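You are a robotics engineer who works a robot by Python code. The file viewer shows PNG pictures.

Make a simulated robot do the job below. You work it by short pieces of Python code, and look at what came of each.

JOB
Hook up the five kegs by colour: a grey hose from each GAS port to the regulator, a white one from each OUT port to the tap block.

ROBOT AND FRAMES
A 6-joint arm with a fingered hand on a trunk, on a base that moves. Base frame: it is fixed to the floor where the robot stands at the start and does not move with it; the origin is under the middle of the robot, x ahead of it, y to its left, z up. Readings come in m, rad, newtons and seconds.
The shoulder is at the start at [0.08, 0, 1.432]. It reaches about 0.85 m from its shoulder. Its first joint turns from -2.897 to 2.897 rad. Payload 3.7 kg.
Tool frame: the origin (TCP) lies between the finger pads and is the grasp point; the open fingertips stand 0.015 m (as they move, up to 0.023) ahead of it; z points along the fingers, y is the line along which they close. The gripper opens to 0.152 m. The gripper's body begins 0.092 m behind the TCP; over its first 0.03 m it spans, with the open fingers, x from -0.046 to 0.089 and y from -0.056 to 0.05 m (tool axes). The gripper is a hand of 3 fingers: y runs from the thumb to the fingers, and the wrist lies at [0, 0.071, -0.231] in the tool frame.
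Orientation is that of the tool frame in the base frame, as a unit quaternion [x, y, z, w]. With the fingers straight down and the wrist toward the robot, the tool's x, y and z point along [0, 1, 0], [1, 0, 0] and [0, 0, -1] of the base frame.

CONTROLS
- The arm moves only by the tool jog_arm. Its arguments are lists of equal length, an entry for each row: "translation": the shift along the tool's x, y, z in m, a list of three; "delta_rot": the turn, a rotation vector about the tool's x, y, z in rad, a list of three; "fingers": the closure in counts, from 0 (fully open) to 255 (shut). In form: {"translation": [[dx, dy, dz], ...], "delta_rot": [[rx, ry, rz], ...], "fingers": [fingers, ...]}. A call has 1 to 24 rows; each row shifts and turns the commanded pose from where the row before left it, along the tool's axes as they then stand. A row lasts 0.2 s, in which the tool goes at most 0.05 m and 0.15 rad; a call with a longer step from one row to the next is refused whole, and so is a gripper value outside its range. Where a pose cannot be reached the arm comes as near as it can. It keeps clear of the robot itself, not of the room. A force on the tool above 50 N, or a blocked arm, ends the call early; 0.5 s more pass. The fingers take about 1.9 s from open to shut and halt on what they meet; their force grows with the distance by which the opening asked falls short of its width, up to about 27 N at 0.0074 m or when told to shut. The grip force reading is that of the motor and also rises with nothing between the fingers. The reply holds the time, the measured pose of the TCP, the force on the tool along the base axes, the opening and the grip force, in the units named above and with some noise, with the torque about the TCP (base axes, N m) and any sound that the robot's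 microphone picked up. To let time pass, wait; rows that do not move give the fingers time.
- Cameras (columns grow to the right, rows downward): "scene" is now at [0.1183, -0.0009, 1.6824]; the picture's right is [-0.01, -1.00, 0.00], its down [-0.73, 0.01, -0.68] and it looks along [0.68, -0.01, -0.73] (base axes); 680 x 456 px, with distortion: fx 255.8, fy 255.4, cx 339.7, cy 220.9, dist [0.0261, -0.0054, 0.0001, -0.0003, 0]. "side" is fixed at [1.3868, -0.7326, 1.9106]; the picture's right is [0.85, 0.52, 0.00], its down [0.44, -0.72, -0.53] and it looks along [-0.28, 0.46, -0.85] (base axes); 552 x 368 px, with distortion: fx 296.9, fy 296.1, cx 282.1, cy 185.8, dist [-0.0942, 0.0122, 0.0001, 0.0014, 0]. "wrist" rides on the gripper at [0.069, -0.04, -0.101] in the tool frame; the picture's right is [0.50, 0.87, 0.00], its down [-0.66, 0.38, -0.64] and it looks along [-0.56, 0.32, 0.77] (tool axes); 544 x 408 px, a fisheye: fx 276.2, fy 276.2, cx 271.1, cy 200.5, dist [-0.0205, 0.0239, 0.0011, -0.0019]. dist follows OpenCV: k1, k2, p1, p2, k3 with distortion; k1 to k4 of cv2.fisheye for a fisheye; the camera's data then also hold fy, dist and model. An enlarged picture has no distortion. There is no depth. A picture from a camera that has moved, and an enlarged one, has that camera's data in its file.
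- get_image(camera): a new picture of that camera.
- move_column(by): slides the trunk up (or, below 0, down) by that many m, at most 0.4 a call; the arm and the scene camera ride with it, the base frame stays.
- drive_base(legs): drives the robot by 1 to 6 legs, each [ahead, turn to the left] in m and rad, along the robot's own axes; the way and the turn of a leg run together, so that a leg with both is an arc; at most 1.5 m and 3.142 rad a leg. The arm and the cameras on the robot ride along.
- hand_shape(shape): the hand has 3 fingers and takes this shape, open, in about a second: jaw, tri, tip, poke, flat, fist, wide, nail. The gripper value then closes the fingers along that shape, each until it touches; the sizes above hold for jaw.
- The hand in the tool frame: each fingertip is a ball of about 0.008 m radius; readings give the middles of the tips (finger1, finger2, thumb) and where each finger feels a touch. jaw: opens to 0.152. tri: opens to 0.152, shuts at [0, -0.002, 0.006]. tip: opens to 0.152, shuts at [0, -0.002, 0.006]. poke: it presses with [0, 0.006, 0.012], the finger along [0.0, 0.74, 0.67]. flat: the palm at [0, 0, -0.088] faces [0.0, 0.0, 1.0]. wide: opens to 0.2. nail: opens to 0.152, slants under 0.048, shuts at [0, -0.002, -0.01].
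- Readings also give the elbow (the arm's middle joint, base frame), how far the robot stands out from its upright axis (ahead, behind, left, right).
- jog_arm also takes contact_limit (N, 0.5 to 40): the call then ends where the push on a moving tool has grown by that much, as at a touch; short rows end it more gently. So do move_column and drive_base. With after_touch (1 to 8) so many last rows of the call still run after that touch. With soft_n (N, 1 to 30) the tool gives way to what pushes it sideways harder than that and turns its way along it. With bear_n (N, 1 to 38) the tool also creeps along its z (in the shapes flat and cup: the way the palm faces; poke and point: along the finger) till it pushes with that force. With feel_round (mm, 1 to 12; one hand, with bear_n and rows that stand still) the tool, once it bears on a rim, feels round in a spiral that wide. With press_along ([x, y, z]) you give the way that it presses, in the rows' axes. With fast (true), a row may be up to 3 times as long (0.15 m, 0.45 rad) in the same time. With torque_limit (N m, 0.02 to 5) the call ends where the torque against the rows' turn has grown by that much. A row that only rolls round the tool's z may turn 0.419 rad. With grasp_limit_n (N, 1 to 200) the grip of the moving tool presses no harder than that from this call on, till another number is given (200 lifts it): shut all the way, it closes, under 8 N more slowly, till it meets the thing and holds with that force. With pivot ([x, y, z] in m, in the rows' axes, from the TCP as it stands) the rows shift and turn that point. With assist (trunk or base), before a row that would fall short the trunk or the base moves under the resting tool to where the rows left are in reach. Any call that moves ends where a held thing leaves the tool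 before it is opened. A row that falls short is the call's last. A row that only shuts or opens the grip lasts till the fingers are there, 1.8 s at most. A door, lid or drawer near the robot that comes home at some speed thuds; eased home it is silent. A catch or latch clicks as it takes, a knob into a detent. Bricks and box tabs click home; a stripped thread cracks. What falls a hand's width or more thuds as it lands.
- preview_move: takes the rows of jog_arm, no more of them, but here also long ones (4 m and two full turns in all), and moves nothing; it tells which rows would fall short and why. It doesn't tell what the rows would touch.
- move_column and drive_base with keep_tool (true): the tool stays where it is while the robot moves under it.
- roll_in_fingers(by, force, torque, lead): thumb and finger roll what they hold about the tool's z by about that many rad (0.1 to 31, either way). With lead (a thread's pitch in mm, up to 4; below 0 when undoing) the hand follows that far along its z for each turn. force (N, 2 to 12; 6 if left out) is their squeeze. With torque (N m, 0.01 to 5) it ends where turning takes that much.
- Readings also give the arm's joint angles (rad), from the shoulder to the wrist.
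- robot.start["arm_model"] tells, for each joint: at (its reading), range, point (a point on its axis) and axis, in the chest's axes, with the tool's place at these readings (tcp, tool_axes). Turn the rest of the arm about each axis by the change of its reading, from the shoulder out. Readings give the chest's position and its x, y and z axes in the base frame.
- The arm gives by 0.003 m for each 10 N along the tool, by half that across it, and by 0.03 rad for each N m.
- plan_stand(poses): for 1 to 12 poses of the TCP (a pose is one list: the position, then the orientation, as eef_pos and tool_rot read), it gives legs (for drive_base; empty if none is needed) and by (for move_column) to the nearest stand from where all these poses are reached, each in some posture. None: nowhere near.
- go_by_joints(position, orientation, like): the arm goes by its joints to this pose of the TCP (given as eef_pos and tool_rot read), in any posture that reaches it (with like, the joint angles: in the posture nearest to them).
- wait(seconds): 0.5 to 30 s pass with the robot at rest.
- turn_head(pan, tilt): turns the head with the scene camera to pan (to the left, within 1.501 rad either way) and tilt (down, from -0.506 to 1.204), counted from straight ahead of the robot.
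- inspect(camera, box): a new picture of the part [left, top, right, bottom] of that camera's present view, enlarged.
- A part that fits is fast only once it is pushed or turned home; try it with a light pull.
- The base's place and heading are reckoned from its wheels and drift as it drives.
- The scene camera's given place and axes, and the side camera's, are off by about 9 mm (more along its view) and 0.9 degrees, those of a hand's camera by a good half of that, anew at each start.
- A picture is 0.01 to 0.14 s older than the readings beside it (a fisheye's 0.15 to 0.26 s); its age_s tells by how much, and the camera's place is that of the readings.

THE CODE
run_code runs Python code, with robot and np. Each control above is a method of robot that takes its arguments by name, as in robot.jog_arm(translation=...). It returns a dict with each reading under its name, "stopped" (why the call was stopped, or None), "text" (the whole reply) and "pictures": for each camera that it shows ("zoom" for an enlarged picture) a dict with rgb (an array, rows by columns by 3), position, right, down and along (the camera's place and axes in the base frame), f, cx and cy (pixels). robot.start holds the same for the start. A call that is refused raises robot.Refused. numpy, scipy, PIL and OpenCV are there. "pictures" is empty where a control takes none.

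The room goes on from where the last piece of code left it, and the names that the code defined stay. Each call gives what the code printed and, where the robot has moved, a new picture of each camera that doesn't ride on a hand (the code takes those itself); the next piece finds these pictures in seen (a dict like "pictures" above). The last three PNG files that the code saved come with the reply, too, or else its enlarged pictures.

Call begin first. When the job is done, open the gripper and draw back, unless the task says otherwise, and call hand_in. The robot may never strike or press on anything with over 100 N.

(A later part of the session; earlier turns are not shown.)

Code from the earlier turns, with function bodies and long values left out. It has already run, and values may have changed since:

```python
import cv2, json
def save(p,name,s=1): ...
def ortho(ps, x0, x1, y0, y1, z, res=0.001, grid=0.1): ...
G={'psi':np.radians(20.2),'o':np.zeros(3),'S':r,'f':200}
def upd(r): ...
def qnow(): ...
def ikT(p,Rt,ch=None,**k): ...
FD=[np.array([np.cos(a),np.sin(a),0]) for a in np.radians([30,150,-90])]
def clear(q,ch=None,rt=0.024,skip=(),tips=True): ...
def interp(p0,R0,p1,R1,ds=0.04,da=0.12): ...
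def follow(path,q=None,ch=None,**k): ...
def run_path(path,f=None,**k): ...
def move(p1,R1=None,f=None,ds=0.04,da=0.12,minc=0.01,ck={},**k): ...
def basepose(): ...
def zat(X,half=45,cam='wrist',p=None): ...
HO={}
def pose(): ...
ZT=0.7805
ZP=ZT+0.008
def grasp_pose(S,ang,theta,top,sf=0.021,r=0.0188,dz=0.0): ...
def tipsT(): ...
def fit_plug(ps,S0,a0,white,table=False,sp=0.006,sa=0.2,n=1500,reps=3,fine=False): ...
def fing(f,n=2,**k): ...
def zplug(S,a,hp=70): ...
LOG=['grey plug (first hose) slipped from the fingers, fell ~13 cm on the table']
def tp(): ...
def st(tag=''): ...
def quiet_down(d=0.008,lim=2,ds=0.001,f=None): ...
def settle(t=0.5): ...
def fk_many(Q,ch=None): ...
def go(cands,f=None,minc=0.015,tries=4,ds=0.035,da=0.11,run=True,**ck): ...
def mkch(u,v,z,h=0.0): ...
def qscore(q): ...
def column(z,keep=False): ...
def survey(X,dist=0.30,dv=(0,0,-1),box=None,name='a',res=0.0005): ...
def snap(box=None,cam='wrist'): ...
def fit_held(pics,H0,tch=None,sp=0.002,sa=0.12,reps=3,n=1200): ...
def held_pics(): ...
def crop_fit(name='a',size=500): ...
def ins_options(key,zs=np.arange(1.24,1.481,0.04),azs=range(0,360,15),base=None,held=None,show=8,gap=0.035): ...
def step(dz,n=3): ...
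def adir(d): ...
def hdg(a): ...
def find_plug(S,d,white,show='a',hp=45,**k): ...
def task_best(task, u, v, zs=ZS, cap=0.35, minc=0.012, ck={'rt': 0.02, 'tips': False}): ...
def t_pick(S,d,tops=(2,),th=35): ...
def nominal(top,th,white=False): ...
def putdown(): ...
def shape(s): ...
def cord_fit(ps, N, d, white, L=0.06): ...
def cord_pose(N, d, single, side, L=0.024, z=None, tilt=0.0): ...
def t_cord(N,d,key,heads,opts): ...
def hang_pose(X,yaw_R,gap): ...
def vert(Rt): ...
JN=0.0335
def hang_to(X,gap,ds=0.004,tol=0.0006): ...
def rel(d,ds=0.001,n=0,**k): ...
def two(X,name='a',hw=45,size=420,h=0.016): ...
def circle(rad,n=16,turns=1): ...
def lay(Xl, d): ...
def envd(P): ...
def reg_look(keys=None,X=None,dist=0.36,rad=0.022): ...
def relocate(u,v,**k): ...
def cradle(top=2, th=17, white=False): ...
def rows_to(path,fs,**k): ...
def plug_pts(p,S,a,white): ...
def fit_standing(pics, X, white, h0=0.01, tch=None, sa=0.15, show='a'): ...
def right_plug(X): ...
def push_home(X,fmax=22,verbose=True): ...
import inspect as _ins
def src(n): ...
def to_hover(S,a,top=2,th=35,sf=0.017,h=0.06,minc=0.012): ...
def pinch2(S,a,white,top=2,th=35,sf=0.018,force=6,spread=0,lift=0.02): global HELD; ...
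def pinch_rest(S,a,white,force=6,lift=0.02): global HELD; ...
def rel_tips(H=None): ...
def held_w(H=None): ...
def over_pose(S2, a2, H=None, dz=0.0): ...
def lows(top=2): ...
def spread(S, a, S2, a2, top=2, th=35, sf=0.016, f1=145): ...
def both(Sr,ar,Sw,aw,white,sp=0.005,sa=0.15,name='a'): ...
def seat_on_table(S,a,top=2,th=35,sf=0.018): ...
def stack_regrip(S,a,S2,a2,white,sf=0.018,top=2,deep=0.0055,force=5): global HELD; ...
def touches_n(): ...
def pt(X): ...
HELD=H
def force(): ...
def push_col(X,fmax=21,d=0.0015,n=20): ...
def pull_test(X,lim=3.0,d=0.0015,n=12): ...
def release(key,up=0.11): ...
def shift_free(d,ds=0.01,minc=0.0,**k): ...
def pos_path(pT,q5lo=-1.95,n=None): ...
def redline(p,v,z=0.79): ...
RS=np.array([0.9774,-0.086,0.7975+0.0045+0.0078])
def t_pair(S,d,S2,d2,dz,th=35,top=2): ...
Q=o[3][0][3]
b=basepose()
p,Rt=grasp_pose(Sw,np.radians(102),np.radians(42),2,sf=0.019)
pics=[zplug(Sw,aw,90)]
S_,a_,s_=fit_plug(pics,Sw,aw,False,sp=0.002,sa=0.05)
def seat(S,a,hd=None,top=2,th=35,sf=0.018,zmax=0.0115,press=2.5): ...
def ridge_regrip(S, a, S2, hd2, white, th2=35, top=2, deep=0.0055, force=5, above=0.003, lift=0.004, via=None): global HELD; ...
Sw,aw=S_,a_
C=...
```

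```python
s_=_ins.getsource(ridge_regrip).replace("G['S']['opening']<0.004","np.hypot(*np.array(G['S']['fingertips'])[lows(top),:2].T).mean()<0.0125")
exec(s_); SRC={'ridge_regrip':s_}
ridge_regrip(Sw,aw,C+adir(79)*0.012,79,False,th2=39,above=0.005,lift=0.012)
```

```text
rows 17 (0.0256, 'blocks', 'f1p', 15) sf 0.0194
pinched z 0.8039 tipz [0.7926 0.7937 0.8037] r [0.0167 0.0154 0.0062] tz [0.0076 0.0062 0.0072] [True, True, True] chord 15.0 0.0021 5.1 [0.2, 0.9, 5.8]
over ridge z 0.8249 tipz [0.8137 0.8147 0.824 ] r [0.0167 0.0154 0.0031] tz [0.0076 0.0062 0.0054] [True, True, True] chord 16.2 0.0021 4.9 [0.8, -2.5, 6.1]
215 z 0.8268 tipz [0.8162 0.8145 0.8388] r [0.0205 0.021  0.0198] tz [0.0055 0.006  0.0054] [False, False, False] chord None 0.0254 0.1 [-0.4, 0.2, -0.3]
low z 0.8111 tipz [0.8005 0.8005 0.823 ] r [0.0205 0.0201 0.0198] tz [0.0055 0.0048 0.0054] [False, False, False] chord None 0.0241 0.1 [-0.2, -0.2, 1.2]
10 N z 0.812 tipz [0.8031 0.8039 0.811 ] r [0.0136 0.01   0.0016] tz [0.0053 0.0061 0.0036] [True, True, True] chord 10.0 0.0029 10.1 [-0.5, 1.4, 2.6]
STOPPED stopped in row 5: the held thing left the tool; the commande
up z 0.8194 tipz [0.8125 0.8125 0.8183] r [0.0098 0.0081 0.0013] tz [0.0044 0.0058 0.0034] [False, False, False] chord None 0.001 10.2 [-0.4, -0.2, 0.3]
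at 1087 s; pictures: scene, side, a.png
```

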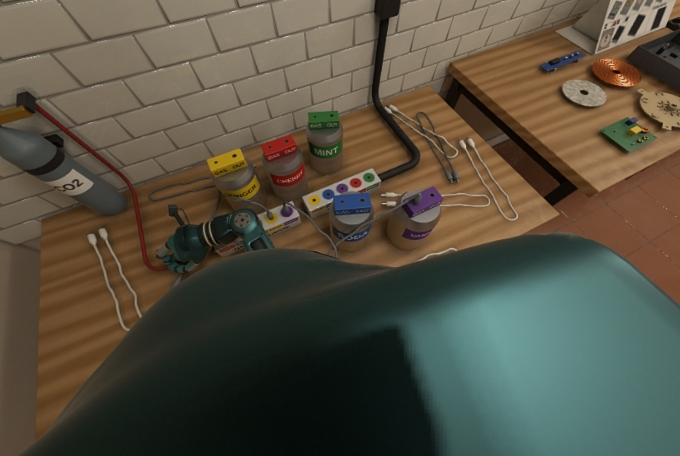

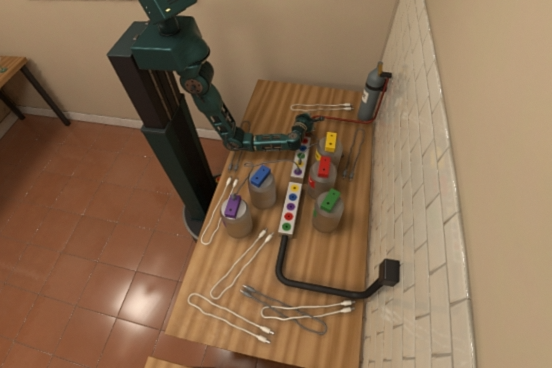

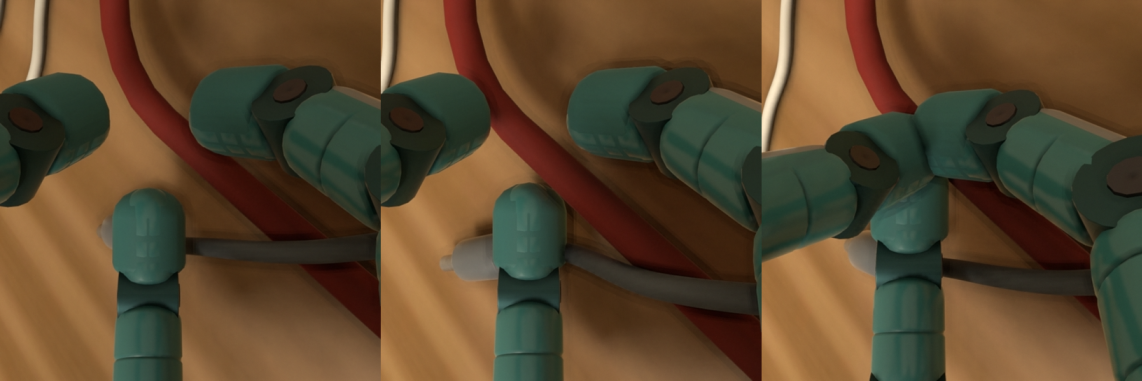

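```python
LOG.append('free grey plug slid off the red hose (2 cm) in a regrip; fingers closed on the red hose with 10 N')
fing(150); upd(robot.move_column(by=0.12)); w=survey((0.92,-0.08),dist=0.30,box=(0.76,1.14,-0.40,0.12),res=0.0005); print(qnow().round(2))
```

```text
[-0.29  0.13  1.91  1.16 -1.62  1.41]
at 1095 s; pictures: scene, side, a.png
```

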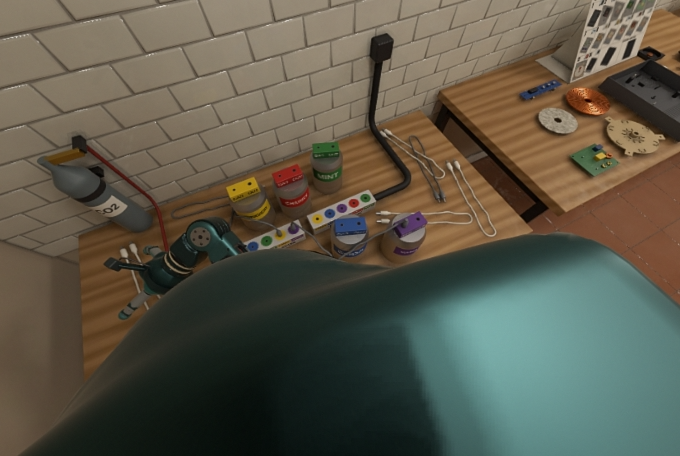

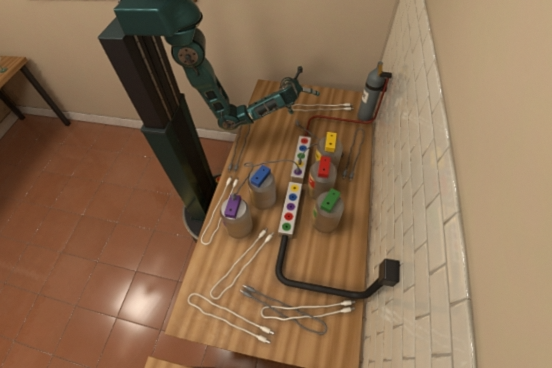

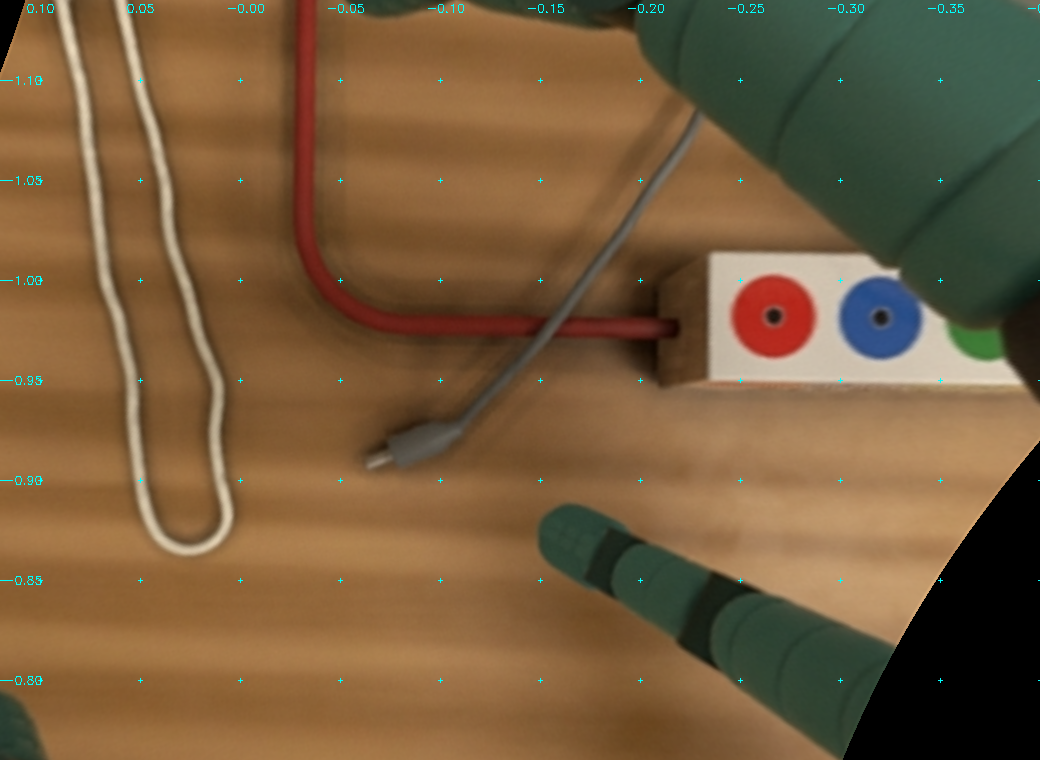

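```python
Sw,aw=find_plug((0.914,-0.076),110,False,show='a'); b=basepose()
for th in (38,41,44):
    for d in (hdg(aw),hdg(aw)-6):
        r=task_best(t_pick(Sw,d,th=th),b[0],b[1],minc=0.008)
        if r[3] is not None: print(th,round(d),r[0],r[2],clear(r[3][0],mkch(b[0],b[1],r[2]),rt=0.02,tips=False,skip=('table',)),r[3][0].round(2))
G['target']='Yg'
o=ins_options('Yg',held=nominal(2,41),show=10,gap=0.04)
```

```text
plug [ 0.9133 -0.0772  0.7895] 111.8 0.671
38 112 -0.32 1.16 (-0.0108, 'kegY', 'wrist') [-0.14  0.39  1.43  1.66 -1.79  1.83]
38 106 -0.15 1.16 (-0.008, 'red', 'f1m') [-0.13  0.31  1.55  1.65 -1.7   1.86]
41 112 -0.24 1.16 (-0.0078, 'red', 'f1m') [-0.16  0.39  1.47  1.62 -1.79  1.86]
41 106 -0.1 1.24 (-0.0063, 'red', 'f1m') [-0.14  0.3   1.3   1.56 -1.7   1.6 ]
44 112 -0.17 1.28 (-0.0058, 'red', 'f1m') [-0.17  0.41  1.03  1.47 -1.77  1.41]
44 106 -0.02 1.32 (-0.0045, 'red', 'f1m') [-0.16  0.36  0.93  1.47 -1.66  1.29]
(np.float64(1.48), 105, np.float64(0.19), (0.0407, 'kegY', 'tm'), [-0.28, 0.68, 1.14, -0.02, -1.82, 1.61])
(np.float64(1.44), 90, np.float64(0.16), (0.0431, 'kegY', 'tm'), [-0.27, 0.81, 1.04, -0.02, -1.85, 1.86])
(np.float64(1.4), 75, np.float64(0.15), (0.0408, 'kegY', 'tm'), [-0.24, 0.94, 0.91, -0.02, -1.86, 2.1])
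(np.float64(1.48), 120, np.float64(0.11), (0.0367, 'kegY', 'tm'), [-0.27, 0.58, 1.32, -0.02, -1.9, 1.34])
(np.float64(1.36), 60, np.float64(0.08), (0.0367, 'kegY', 'tm'), [-0.21, 1.09, 0.74, -0.01, -1.84, 2.34])
(np.float64(1.32), 315, np.float64(0.1), (0.0225, 'kegY', 'tm'), [0.08, 1.16, 0.73, 0.01, -1.91, -2.4])
(np.float64(1.24), 45, np.float64(0.06), (0.0351, 'kegY', 'tm'), [-0.18, 1.37, 0.56, -0.01, -1.95, 2.56])
(np.float64(1.48), 135, np.float64(0.05), (0.0351, 'kegY', 'tm'), [-0.25, 0.5, 1.47, -0.02, -1.96, 1.06])
(np.float64(1.48), 150, np.float64(0.0), (0.0362, 'kegY', 'tm'), [-0.21, 0.43, 1.58, -0.01, -2.0, 0.76])
(np.float64(1.24), 330, np.float64(0.0), (0.0296, 'kegY', 'tm'), [0.04, 1.41, 0.46, 0.01, -1.89, -2.63])
at 1095 s; pictures: a.png
```

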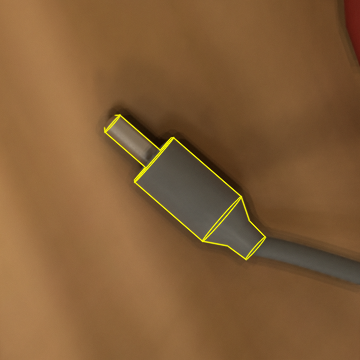

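```python
_src=_ins.getsource(envd).replace("'red':np.minimum(segd(P,(0.976,-0.2,0.80),(0.976,-0.055,0.79)),np.minimum(segd(P,(0.976,-0.055,0.79),(1.28,-0.045,0.79)),segd(P,(1.28,-0.045,0.79),(1.29,-0.045,1.17))))-0.008",
 "'red':np.minimum(np.minimum(segd(P,(0.977,-0.21,0.7975),(0.977,-0.062,0.7975)),segd(P,(0.977,-0.062,0.7975),(1.006,-0.033,0.7975))),np.minimum(segd(P,(1.006,-0.033,0.7975),(1.28,-0.035,0.7975)),segd(P,(1.28,-0.035,0.79),(1.29,-0.045,1.17))))-0.005")
exec(_src); SRC['envd']=_src
b=basepose()
for th in (48,52,56,60):
    p,Rt=grasp_pose(Sw,np.radians(110),np.radians(th),2,sf=0.010)
    r=task_best([(2,[(p,Rt),(p+[0,0,0.04],Rt)])],b[0],b[1],minc=0.008)
    if r[3] is not None: print(th,r[0],r[2],clear(r[3][0],mkch(b[0],b[1],r[2]),rt=0.022,tips=False,skip=('table',)),r[3][0].round(2))
r=task_best(t_pick((0.862,-0.025),98,th=35),b[0],b[1],minc=0.008); print(r[0],r[2],clear(r[3][0],mkch(b[0],b[1],r[2]),rt=0.022,tips=False,skip=('table',)))
```

```text
48 0.08 1.32 (-0.0014, 'red', 'f1m') [-0.21  0.4   0.94  1.4  -1.67  1.32]
52 0.17 1.32 (0.001, 'red', 'f1m') [-0.24  0.37  1.03  1.35 -1.64  1.38]
56 0.25 1.32 (0.0034, 'red', 'f1m') [-0.26  0.36  1.11  1.28 -1.62  1.45]
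60 0.33 1.36 (0.0057, 'red', 'f1m') [-0.29  0.39  0.95  1.22 -1.54  1.33]
0.38 1.32 (0.0129, 'blocks', 'wrist')
at 1095 s; pictures: none, as the robot has not moved
```

```python
to_hover(Sw,adir(107),th=58,sf=0.010,h=0.05)
p,Rt=grasp_pose(Sw,np.radians(107),np.radians(58),2,sf=0.010); move(p+[0,0,0.028],Rt,minc=0.0,ck={'tips':False}); fing(170); settle()
Sw,aw=find_plug(Sw,hdg(aw),False,show='b',hp=90,sp=0.002,sa=0.06)
def pinch_two(S,a,white,f=236,force=12,lift=0.015):
    global HELD
    p0,R0=pose(); rows_to([(p0-[0,0,0.0008],R0)]*4,[f]*4,grasp_limit_n=force); st('pinched')
    pp,RR=pose(); HELD={'S':RR.T@(np.array(S)-pp),'a':RR.T@a,'white':white}
    rel([0,0,lift],0.004,n=2); st('lifted')
if seat(Sw,aw,hd=hdg(aw)-3,th=58,sf=0.010):
    pinch_two(Sw,aw,False)
    for i in range(3): settle(1.5); st('wait')
    pics=held_pics(); H=fit_held(pics[:1],HELD,tp()); crop_fit('a'); rel_tips(H)
```

```text
hover q [[-0.24, 0.31, 1.24, 1.26, -1.59, 1.55]]
plug [ 0.914  -0.0772  0.7895] 108.2 0.619
208 z 0.801 tipz [0.7904 0.79   0.8086] r [0.0222 0.0223 0.0233] tz [0.0058 0.0062 0.0058] [False, True, False] chord None 0.0287 0.0 [-0.4, 0.8, 1.2]
219 z 0.7995 tipz [0.7891 0.7891 0.8048] r [0.0184 0.0183 0.0196] tz [0.0065 0.0064 0.0061] [True, True, False] chord 24.4 0.0222 0.0 [0.5, 0.2, 3.8]
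pinched z 0.7981 tipz [0.7898 0.7891 0.8012] r [0.0151 0.0148 0.0081] tz [0.0051 0.0055 0.0014] [True, True, True] chord 15.0 0.0174 11.4 [-0.1, 0.2, 3.8]
lifted z 0.8124 tipz [0.8041 0.8035 0.8155] r [0.0151 0.0148 0.0081] tz [0.0051 0.0055 0.0014] [True, True, True] chord 15.1 0.0174 11.7 [-0.4, -0.1, 0.3]
wait z 0.8124 tipz [0.8041 0.8035 0.8155] r [0.0151 0.0148 0.0081] tz [0.0051 0.0055 0.0014] [True, True, True] chord 15.7 0.0168 11.5 [-0.5, 0.1, -0.5]
wait z 0.8124 tipz [0.8041 0.8035 0.8155] r [0.0151 0.0148 0.0081] tz [0.0051 0.0055 0.0014] [True, True, True] chord 14.9 0.0178 12.1 [0.5, -0.5, -0.5]
wait z 0.8124 tipz [0.8041 0.8035 0.8155] r [0.0151 0.0148 0.0081] tz [0.0051 0.0055 0.0014] [True, True, True] chord 15.0 0.0171 12.1 [-0.5, 0.3, -0.1]
held [-0.1  1.9 12.2] [ 0.009 -0.787  0.616] th 52.0 score 0.509 off []
tips (behind shoulder, left, up) mm [[8.7, -13.3, 2.0], [9.0, 12.3, 1.6], [-1.2, -0.5, 14.6]]
at 1121 s; pictures: scene, side, b.png, a.png
```

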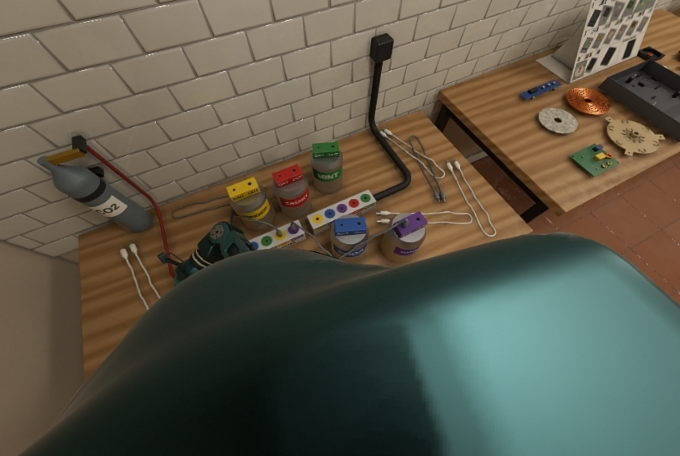

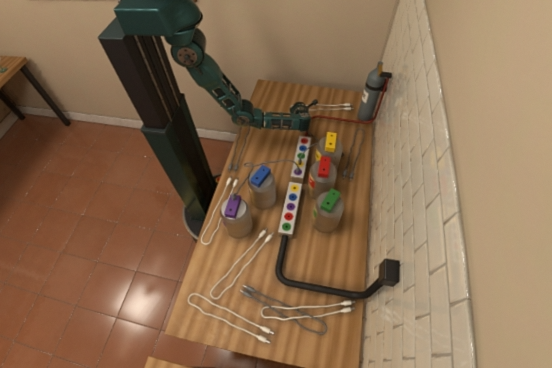

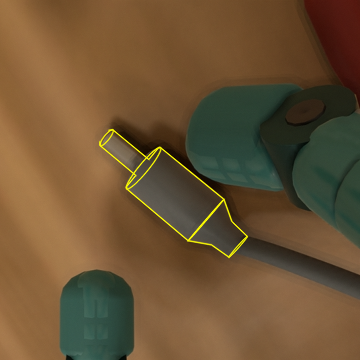

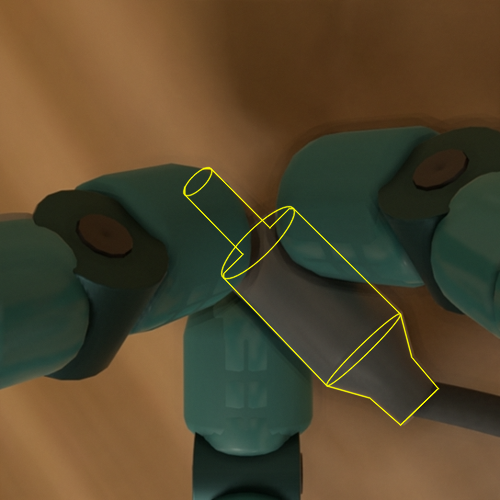

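```python
HELD=H
p1,R1=over_pose((0.862,-0.030),adir(100)); move(p1,R1,ds=0.01,da=0.05,minc=0.0,ck={'tips':False}); rel([0,0,-0.009],0.003,n=2); st('there')
print(G['S']['touch'])
for f in (231,227,224,221):
    fing(f,4); st(str(f)); print('   ',G['S']['touch'], G['S']['stopped'])
```

```text
there z 0.8035 tipz [0.7952 0.7945 0.8068] r [0.0151 0.0148 0.0091] tz [0.0051 0.0055 0.0018] [True, True, True] chord 15.4 0.0184 12.6 [-0.2, -0.1, -0.6]
[[0.0077, 0.0071, 0.0058], [-0.0076, 0.0072, 0.0045], [0.0001, -0.0029, 0.0066]]
231 z 0.8034 tipz [0.7952 0.7944 0.8062] r [0.0151 0.0148 0.0077] tz [0.0051 0.0055 0.0016] [True, True, True] chord 15.3 0.0177 12.1 [-0.3, -1.0, 0.4]
    [[0.007, 0.0079, 0.0047], [-0.0083, 0.0072, 0.0053], [-0.0001, -0.0027, 0.0059]] None
227 z 0.8034 tipz [0.7929 0.7928 0.8069] r [0.0173 0.0173 0.0159] tz [0.0069 0.0068 0.0059] [True, False, False] chord None 0.0168 0.1 [0.0, 0.7, 0.6]
    [[0.0081, 0.0091, 0.0061], None, None] stopped in row 4: the held thing left the tool; the commanded pose is now the measured one
224 z 0.8034 tipz [0.7937 0.7928 0.8077] r [0.0191 0.0173 0.0179] tz [0.0058 0.0068 0.0063] [False, False, False] chord None 0.0191 0.1 [0.1, 1.3, -0.2]
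Traceback (most recent call last):
  File "code149", line 5, in <module>
    fing(f,4); st(str(f)); print('   ',G['S']['touch'], G['S']['stopped'])
                                       ~~~~~~^^^^^^^^^
KeyError: 'touch'
at 1128 s; pictures: scene, side
```

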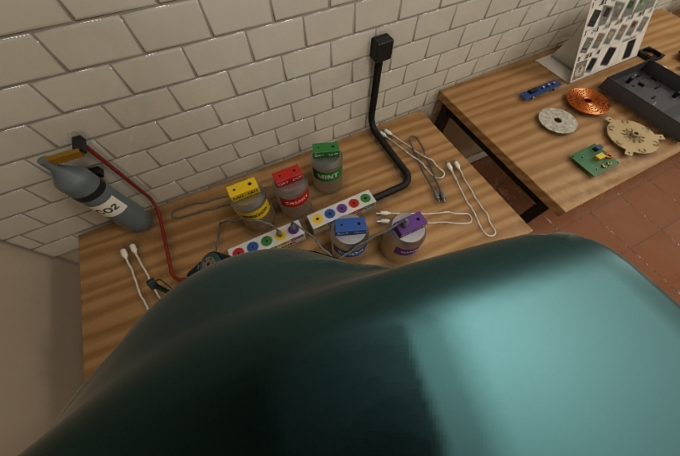

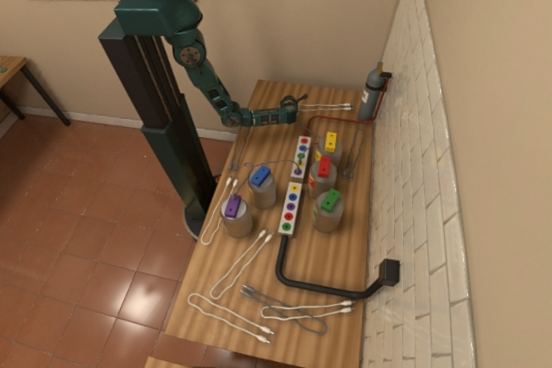

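```python
fing(170); rel([0,0,0.03],0.01); settle()
Sw,aw=find_plug((0.862,-0.032),100,False,show='a',hp=90,sp=0.006,sa=0.2)
N=Sw-aw*JN; pics=[zat(N,90),zat(N,23,'side')]; D,sc=cord_fit(pics,N,hdg(aw)+180+20,False,L=0.05); print('cord',hdg(D),np.degrees(np.arcsin(D[2])),sc); save(pics[0],'b')
dh=(hdg(D)+180)%360; b=basepose()
for o,t1,t2 in t_cord(N,dh,'Yg',range(0,360,20),[(s,sd) for s in (0,1,2) for sd in (1,-1)]):
    r1=task_best(t1,b[0],b[1],minc=0.006); rs=[task_best([t],b[0],b[1]) for t in t2]
    print(o,r1[0],r1[2],r1[4],[(r[1],r[0],r[2]) for r in rs if r[0]>0.05])
```

```text
plug [ 0.8627 -0.038   0.7875] 115.5 0.621
cord -44.496880451344495 14.0 1.3065454959869385
(0, 1) 0.38 1.44 0.035 [(60, 0.16, 1.48), (80, 0.35, 1.48), (100, 0.38, 1.48), (120, 0.37, 1.48), (140, 0.12, 1.48), (180, 0.27, 1.48), (200, 0.38, 1.48), (220, 0.38, 1.48), (240, 0.32, 1.48), (260, 0.15, 1.48)]
(0, -1) 0.12 1.4 0.042 [(0, 0.24, 1.48), (20, 0.38, 1.48), (40, 0.36, 1.48), (60, 0.2, 1.48), (80, 0.07, 1.48), (240, 0.16, 1.48), (260, 0.34, 1.48), (280, 0.38, 1.48), (300, 0.38, 1.48), (320, 0.16, 1.48)]
(1, 1) 0.38 1.44 0.035 [(0, 0.38, 1.48), (20, 0.12, 1.48), (60, 0.28, 1.48), (80, 0.38, 1.48), (100, 0.38, 1.48), (120, 0.28, 1.48), (140, 0.07, 1.44), (300, 0.13, 1.48), (320, 0.28, 1.48), (340, 0.38, 1.48)]
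(1, -1) 0.15 1.4 0.042 [(100, 0.08, 1.48), (120, 0.23, 1.48), (140, 0.38, 1.48), (160, 0.38, 1.48), (180, 0.38, 1.48), (200, 0.15, 1.48), (240, 0.24, 1.48), (260, 0.38, 1.48), (280, 0.38, 1.48), (300, 0.26, 1.48), (320, 0.08, 1.48)]
(2, 1) -9 None None [(0, 0.2, 1.48), (180, 0.16, 1.44), (200, 0.32, 1.48), (220, 0.38, 1.48), (240, 0.38, 1.48), (260, 0.17, 1.48), (300, 0.22, 1.48), (320, 0.38, 1.48), (340, 0.38, 1.48)]
(2, -1) -9 None None [(0, 0.11, 1.48), (20, 0.28, 1.48), (40, 0.38, 1.48), (60, 0.36, 1.48), (80, 0.1, 1.48), (120, 0.29, 1.48), (140, 0.38, 1.48), (160, 0.38, 1.48), (180, 0.23, 1.44), (200, 0.1, 1.44)]
at 1131 s; pictures: scene, side, a.png, b.png
```

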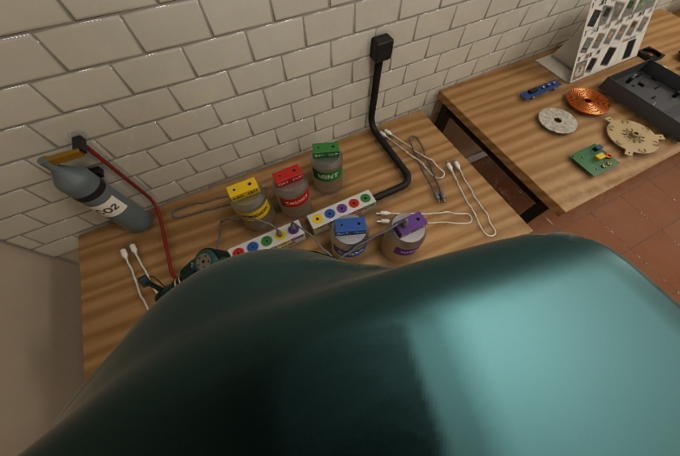

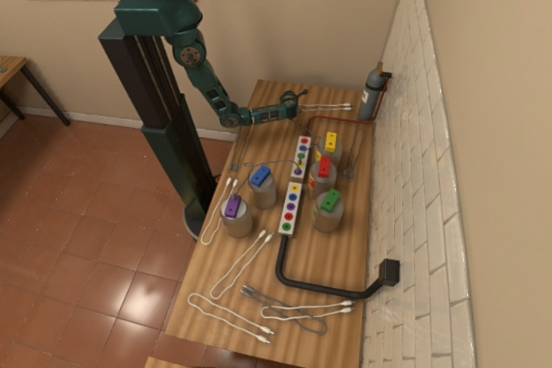

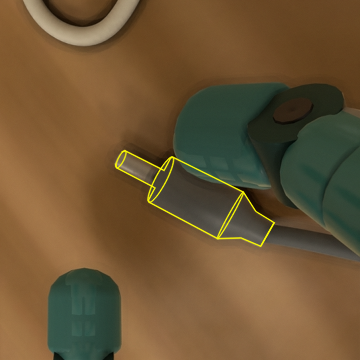

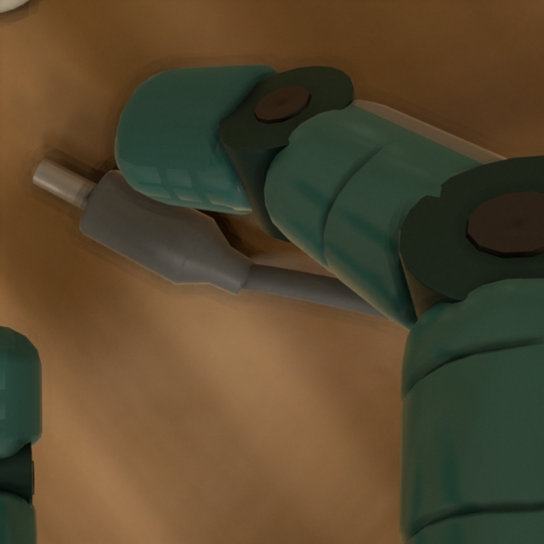

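```python
for o in [(0,1),(1,1),(0,-1),(1,-1)]:
    (o_,t1,t2),=t_cord(N,dh,'Yg',(220,240,260,280,300,320),[o])
    r1=task_best(t1,b[0],b[1],minc=0.006); print(o,r1[0],r1[2],r1[3][0].round(2))
    for t in t2:
        r=task_best([t],b[0],b[1])
        if r[0]>0.1: print('    ',r[1],r[0],r[2],r[3][0].round(2))
```

```text
(0, 1) 0.38 1.44 [-0.89  0.32  1.01 -0.71 -1.11 -1.74]
     220 0.38 1.48 [ 0.    0.66  1.03  0.66 -1.45  1.91]
     240 0.32 1.48 [ 0.    0.73  0.88  0.7  -1.61  1.6 ]
     260 0.15 1.48 [-0.01  0.82  0.71  0.66 -1.75  1.28]
(1, 1) 0.38 1.44 [-0.57  0.35  0.96  0.73 -1.18  1.63]
     300 0.13 1.48 [-0.27  0.71  0.93 -0.69 -1.8  -1.41]
     320 0.28 1.48 [-0.27  0.58  1.17 -0.7  -1.66 -1.75]
(0, -1) 0.12 1.4 [-0.61  0.57  0.73  0.52 -1.77  0.84]
     240 0.16 1.48 [-0.26  0.86  0.63 -0.68 -1.67 -1.32]
     260 0.34 1.48 [-0.27  0.69  0.97 -0.7  -1.59 -1.69]
     280 0.38 1.48 [-0.27  0.57  1.2  -0.63 -1.45 -2.03]
     300 0.38 1.48 [-0.23  0.47  1.36 -0.47 -1.32 -2.39]
     320 0.16 1.48 [-0.18  0.41  1.47 -0.24 -1.22 -2.78]
(1, -1) 0.15 1.4 [-0.88  0.54  0.79 -0.57 -1.75 -0.95]
     240 0.24 1.48 [-0.07  0.51  1.29  0.31 -1.18  2.66]
     260 0.38 1.48 [-0.03  0.54  1.25  0.52 -1.31  2.29]
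     280 0.38 1.48 [-0.01  0.58  1.17  0.65 -1.49  1.96]
     300 0.26 1.48 [ 0.    0.65  1.05  0.7  -1.67  1.65]
at 1131 s; pictures: none, as the robot has not moved
```

```python
rel([0,0,0.07],0.02); shape('nail'); fing(185); column(1.42)
OPT=(0,-1)
p,Rt=cord_pose(N,dh,*OPT,L=0.026,z=ZT+0.06); go([q for q in ikT(p,Rt) if q[4]<0],rt=0.03,minc=0.012); column(1.39,keep=True); settle(); print(qnow().round(2))
move(p-[0,0,0.025],Rt,minc=0.0,ck={'tips':False}); settle()
Sw,aw=find_plug(Sw,hdg(aw),False,show='a',hp=90,sp=0.003,sa=0.1)
N=Sw-aw*JN; pics=[zat(N,90),zat(N,23,'side')]; D,sc=cord_fit(pics[:1],N,hdg(D),False,L=0.05); print('cord',hdg(D),np.degrees(np.arcsin(D[2])),sc)
save(ortho([snap()],N[0]-0.06,N[0]+0.08,N[1]-0.1,N[1]+0.07,0.79,0.00025,0.02),'b'); print(qnow().round(2),tipsT().round(4))
```

```text
[-0.57  0.52  1.03  0.56 -1.99  0.97]
plug [ 0.8626 -0.0385  0.7875] 114.7 0.712
cord -43.496880451344495 12.5 0.9221057295799255
[-0.57  0.53  0.9   0.53 -1.89  0.91] [[ 0.915  -0.0682  0.8263]
 [ 0.9019 -0.1153  0.8261]
 [ 0.8657 -0.0808  0.8261]]
at 1142 s; pictures: scene, side, a.png, b.png
```

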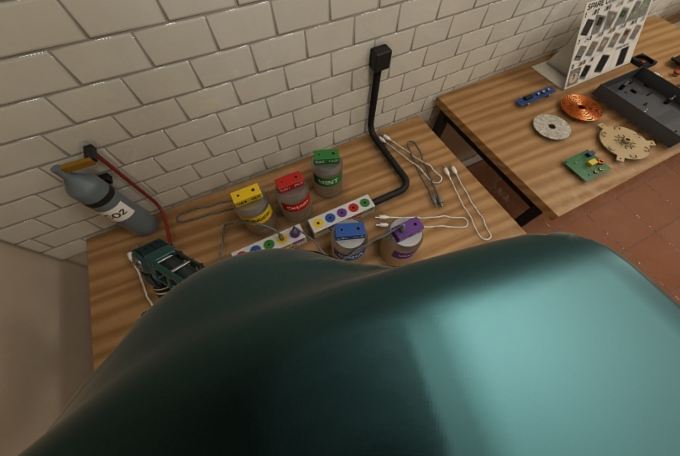

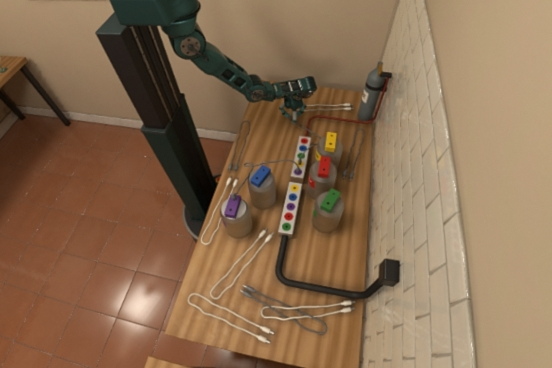

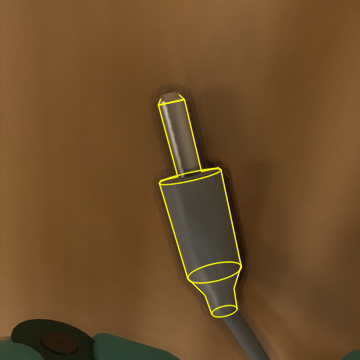

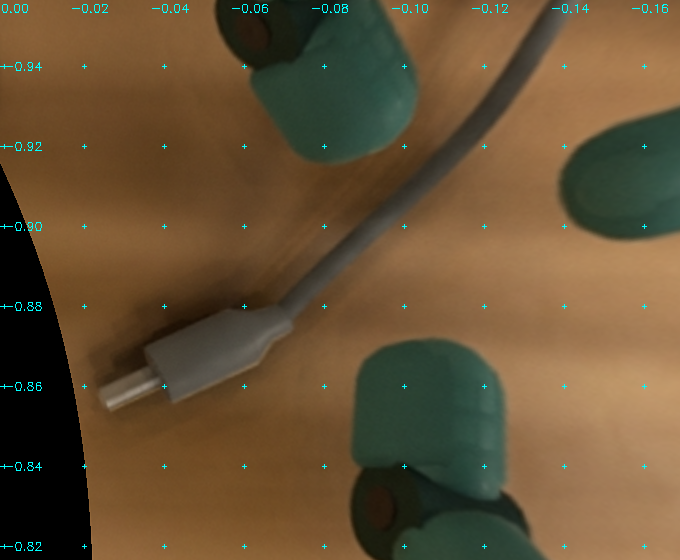

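```python
def cord_grab(N,dh,opt,white,L=0.026,lift=0.075):
    global HELD
    p,Rt=cord_pose(N,dh,*opt,L=L,z=ZT+0.03); fing(195); move(p,Rt,minc=-1,ds=0.005); settle()
    quiet_down(0.034,2.5,0.002); st('down')
    fing(255,6,grasp_limit_n=12,bear_n=3); st('shut')
    pp,RR=pose(); G['Rh']=RR.copy(); a=adir(dh)
    # lift on an arc toward the pin so that the plug does not drag
    rel([0,0,0.016],0.008); move(pose()[0]+[0,0,lift-0.016],minc=-1,ds=0.008); settle(1.0); st('hanging')
    av=RR.T@np.array([0,0,-1.]); HELD={'S':RR.T@(a*(L-0.002))+av*(JN-0.001),'a':av,'white':white}
dh=(hdg(D)+180)%360
try: cord_grab(N,dh,OPT,False,lift=0.025)
except Exception as e: print(e)
print(qnow().round(2)); upd(robot.move_column(by=0.06)); settle(1.5); st('up')
save(snap(),'b',1.3)
pp,RR=pose(); Xs=pp+RR@HELD['S']; pics=[zat(Xs+[0,0,0.01],70),zat(Xs,23,'side')]; H=fit_held(pics,HELD,None,sp=0.004,sa=0.08); crop_fit('a'); HELD=H; print(held_w())
```

```text
down z 0.7783 tipz [0.7885 0.7876 0.788 ] r [0.0257 0.0255 0.0258] tz [-0.0102 -0.0093 -0.0098] [False, False, False] chord None 0.0358 0.0 [-0.3, -0.3, -0.2]
shut z 0.7776 tipz [0.7882 0.7886 0.7896] r [0.0101 0.0079 0.0098] tz [-0.0106 -0.011  -0.0121] [False, False, False] chord None 0.0055 11.5 [0.9, 0.7, 0.4]
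hanging z 0.8031 tipz [0.8138 0.8142 0.8152] r [0.0101 0.0079 0.0098] tz [-0.0106 -0.011  -0.0121] [False, False, False] chord None 0.0053 12.4 [-0.1, 0.2, -0.1]
[-0.57  0.56  0.81  0.52 -1.83  0.86]
up z 0.8632 tipz [0.8738 0.8742 0.8753] r [0.0101 0.0079 0.0098] tz [-0.0106 -0.011  -0.0121] [False, False, False] chord None 0.0053 12.1 [0.4, -0.4, -0.1]
held [ 22.6 -21.8  22.1] [ 0.152 -0.17   0.974] th 13.2 score 0.464 off [ 0.2 -0.6]
(array([ 0.87996088, -0.06005227,  0.84099915]), array([-0.12512574,  0.18780761, -0.97420319]))
at 1157 s; pictures: scene, side, b.png, a.png
```

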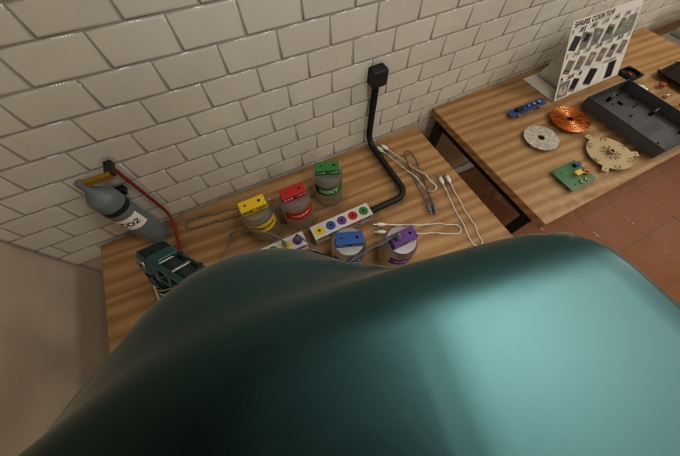

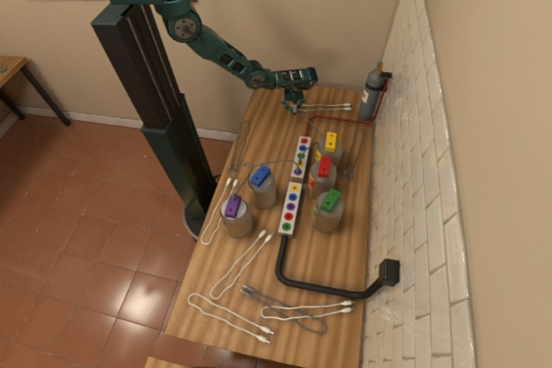

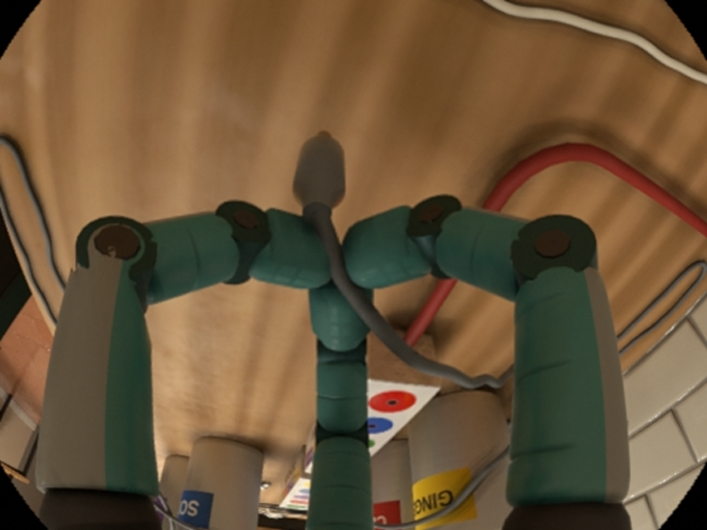

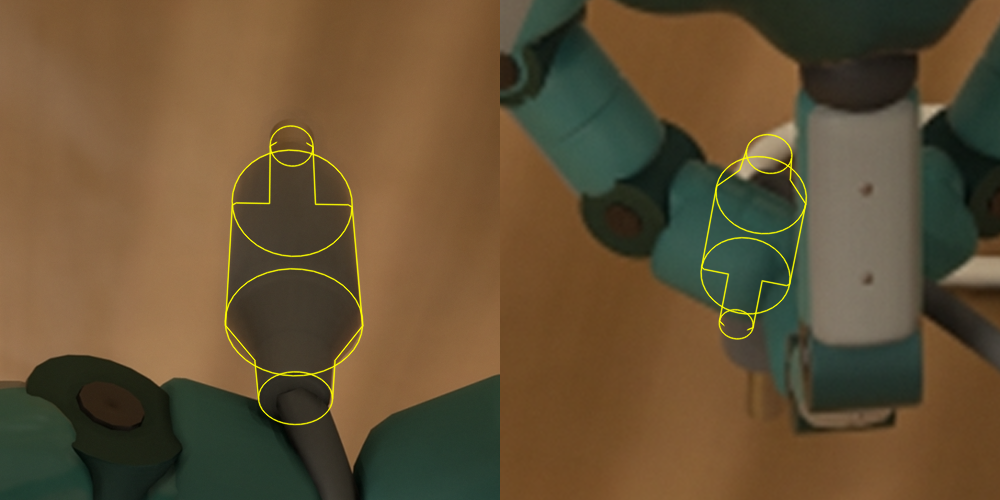

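```python
def hang_search(show='a',sp=0.005):
    global HELD
    pp,RR=pose(); av=RR.T@np.array([0,0,-1.]); Xs=pp+RR@HELD['S']; pics=[zat(Xs+[0,0,0.005],70),zat(Xs,23,'side')]
    H=fit_held(pics,{'S':HELD['S'],'a':av,'white':HELD['white']},None,sp=sp,sa=0.02,reps=3,n=2000); crop_fit(show); HELD=H; print(held_w())
av=pose()[1].T@np.array([0,0,-1.]); HELD={'S':np.array([0.014,-0.016,0.034]),'a':av,'white':False}
hang_search()
```

```text
held [ 13.9 -13.7  25.3] [-0.019  0.038  0.999] th 2.5 score 0.425 off [0.6 0.7]
(array([ 0.88578171, -0.07042425,  0.83789517]), array([ 0.03626696, -0.02865739, -0.99893116]))
at 1161 s; pictures: a.png
```

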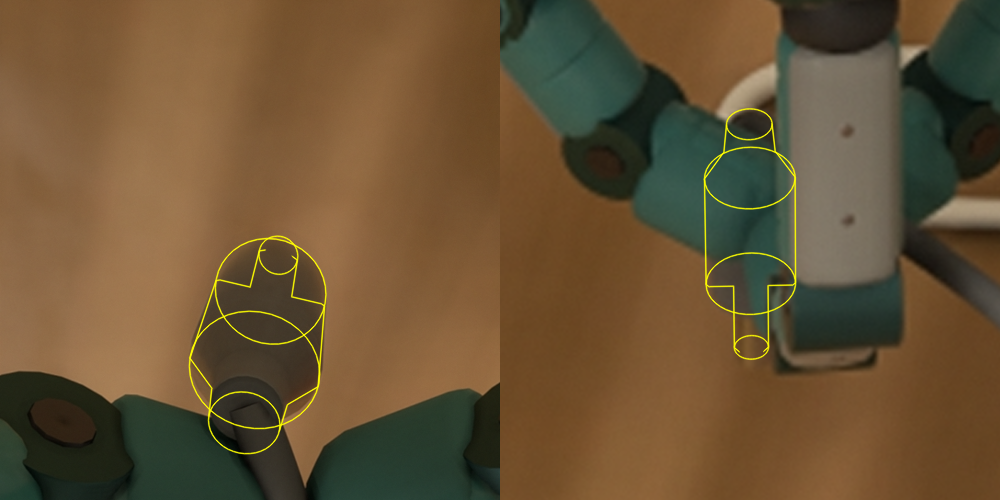

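```python
ims=[]
for i in range(6):
    ims.append(cv2.resize(snap([200,70,320,210])['rgb'],(240,280))); settle(0.5+0.07*i)
Xs=held_w()[0]; s2=[]
for i in range(3):
    p=zat(Xs,23,'side'); s2.append(cv2.resize(p['rgb'],(480,320))); settle(0.6)
save(np.vstack([np.hstack(ims),np.hstack(s2)]),'a')
```

```text
at 1170 s; pictures: scene, side, a.png
```

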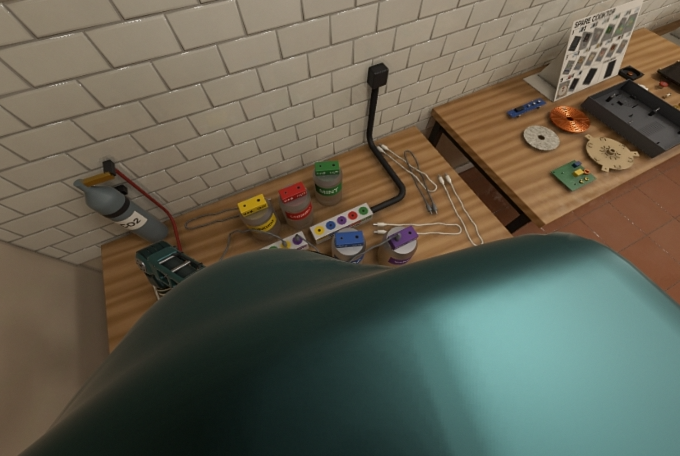

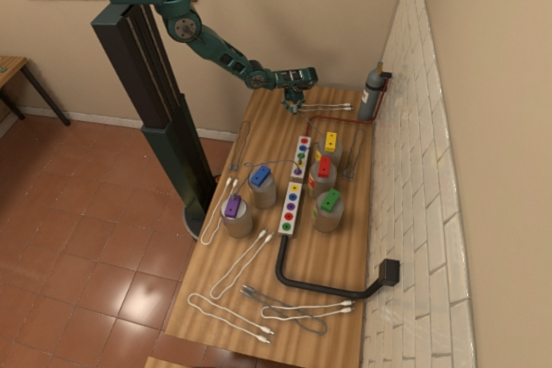

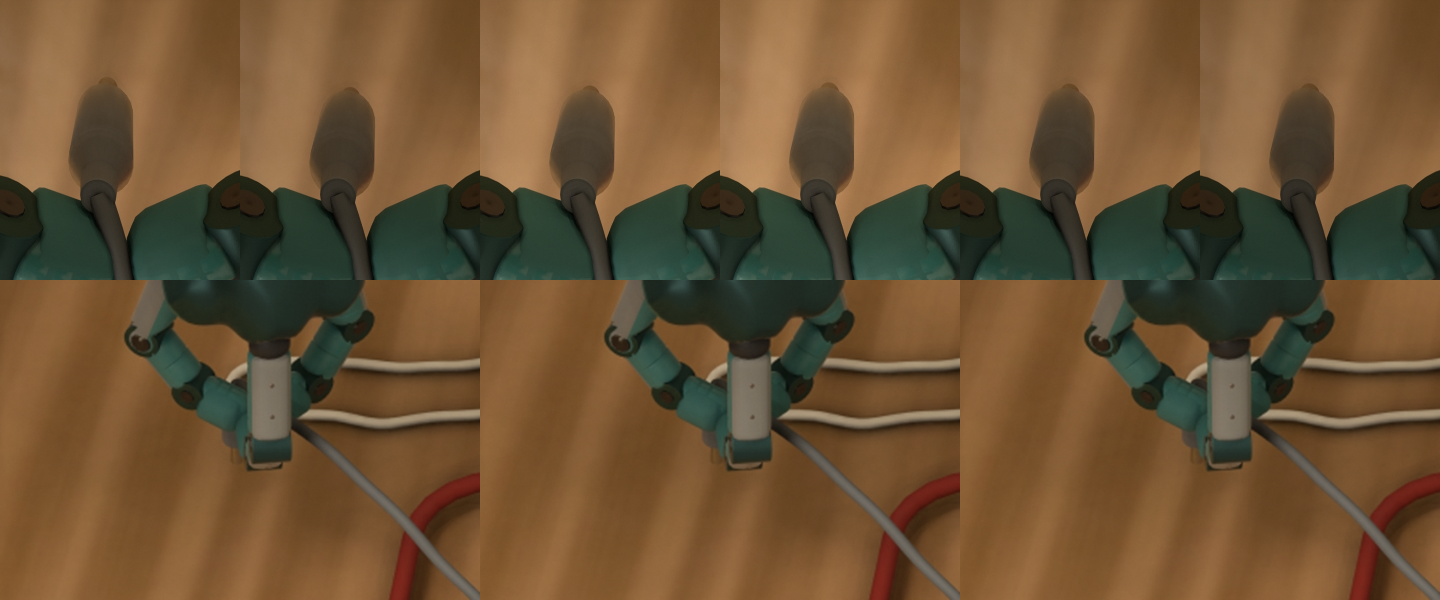

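```python
hang_search(show='b',sp=0.002)
column(1.48); X=HO['Yg']; G['target']='Yg'
Rh=cord_pose(X,270,*OPT,z=1.0)[1]; G['Rh']=Rh; HELD['a']=np.array([0,0,1.])
pv=np.array([1.06,-0.12,1.0]); Rv=cord_pose(X,250,*OPT,z=1.0)[1]
c=[q for q in ikT(pv,Rv) if q[4]<0]; print(c)
Q=go(c,held=HELD,rt=0.02,minc=0.02,run=False,zmin=0.95); p_,R_=fk_many(Q)[:2]; print('max tilt',np.degrees(np.arccos(-R_[:,2,2])).max().round(1),p_[::50].round(3))
pe,_=hang_pose(X,Rh,0.035); print(pe,[q.round(2) for q in ikT(pe,Rh) if q[4]<0])
```

```text
held [ 16.1 -15.7  26.4] [ 0.015 -0.011  1.   ] th 1.1 score 0.461 off [1.  0.5]
(array([ 0.8843631 , -0.06779497,  0.83679626]), array([-0.00342954,  0.01612884, -0.99986404]))
[]
Traceback (most recent call last):
  File "code156", line 6, in <module>
    Q=go(c,held=HELD,rt=0.02,minc=0.02,run=False,zmin=0.95); p_,R_=fk_many(Q)[:2]; print('max tilt',np.degrees(np.arccos(-R_[:,2,2])).max().round(1),p_[::50].round(3))
  File "code48", line 10, in go
    raise Exception('no way %s'%info)
Exception: no way []
at 1171 s; pictures: scene, side, b.png
```

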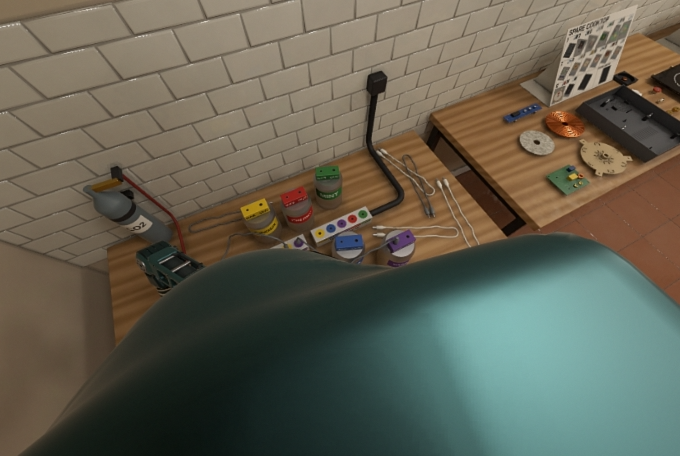

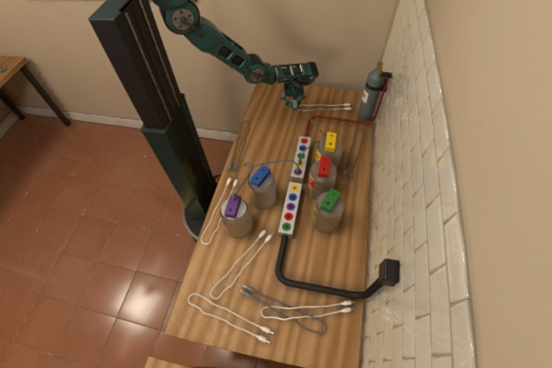

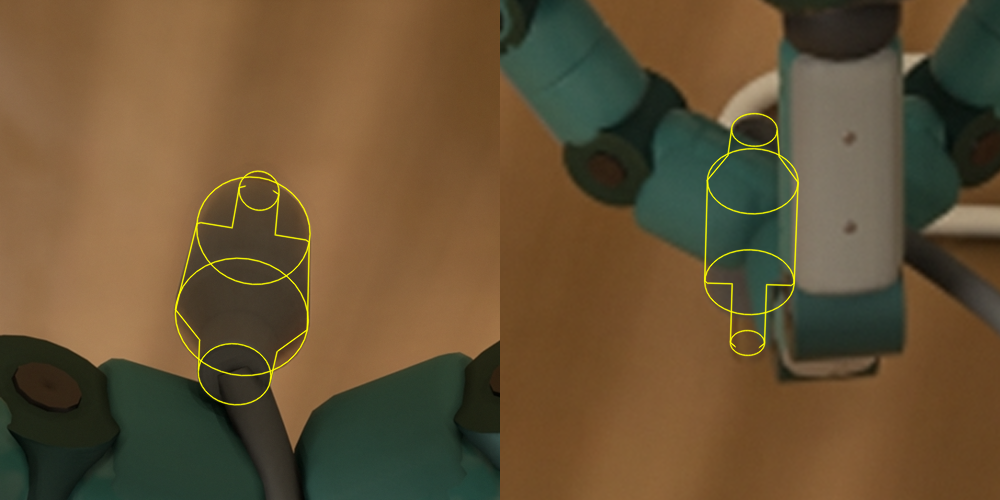

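```python
pe,_=hang_pose(X,Rh,0.035); print(pe,[q.round(2) for q in ikT(pe,Rh) if q[4]<0])
for pv in ([1.04,-0.15,1.02],[1.06,-0.18,1.03]):
  for h in (270,290):
    Rv=cord_pose(X,h,*OPT,z=1.0)[1]; c=[q for q in ikT(np.array(pv),Rv) if q[4]<0]; print(pv,h,[(q.round(2),round(qscore(q),2)) for q in c])
pv=np.array([1.04,-0.15,1.02]); Rv=cord_pose(X,280,*OPT,z=1.0)[1]; c=[q for q in ikT(pv,Rv) if q[4]<0]
Q=go(c,held=HELD,rt=0.02,minc=0.02,run=False,zmin=0.95); p_,R_=fk_many(Q)[:2]; print('max tilt',np.degrees(np.arccos(-R_[:,2,2])).max().round(1),p_[::50].round(3))
```

```text
[ 1.09876112 -0.29623156  1.05126332] [array([-0.23,  0.66,  1.23, -0.67, -1.66, -1.97])]
[1.04, -0.15, 1.02] 270 [(array([-0.55,  0.67,  1.09, -0.71, -1.76, -1.65]), np.float64(0.25))]
[1.04, -0.15, 1.02] 290 [(array([-0.54,  0.58,  1.26, -0.66, -1.59, -1.97]), np.float64(0.41))]
[1.06, -0.18, 1.03] 270 [(array([-0.48,  0.68,  1.12, -0.71, -1.73, -1.73]), np.float64(0.27))]
[1.06, -0.18, 1.03] 290 [(array([-0.47,  0.6 ,  1.28, -0.64, -1.57, -2.05]), np.float64(0.43))]
max tilt 28.5 [[ 0.895 -0.088  0.89 ]
 [ 0.995 -0.089  0.947]
 [ 1.066 -0.097  1.   ]
 [ 1.099 -0.106  1.027]
 [ 1.094 -0.113  1.024]
 [ 1.068 -0.123  1.009]
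 [ 1.044 -0.137  0.998]
 [ 1.037 -0.146  1.002]]
at 1171 s; pictures: none, as the robot has not moved
```

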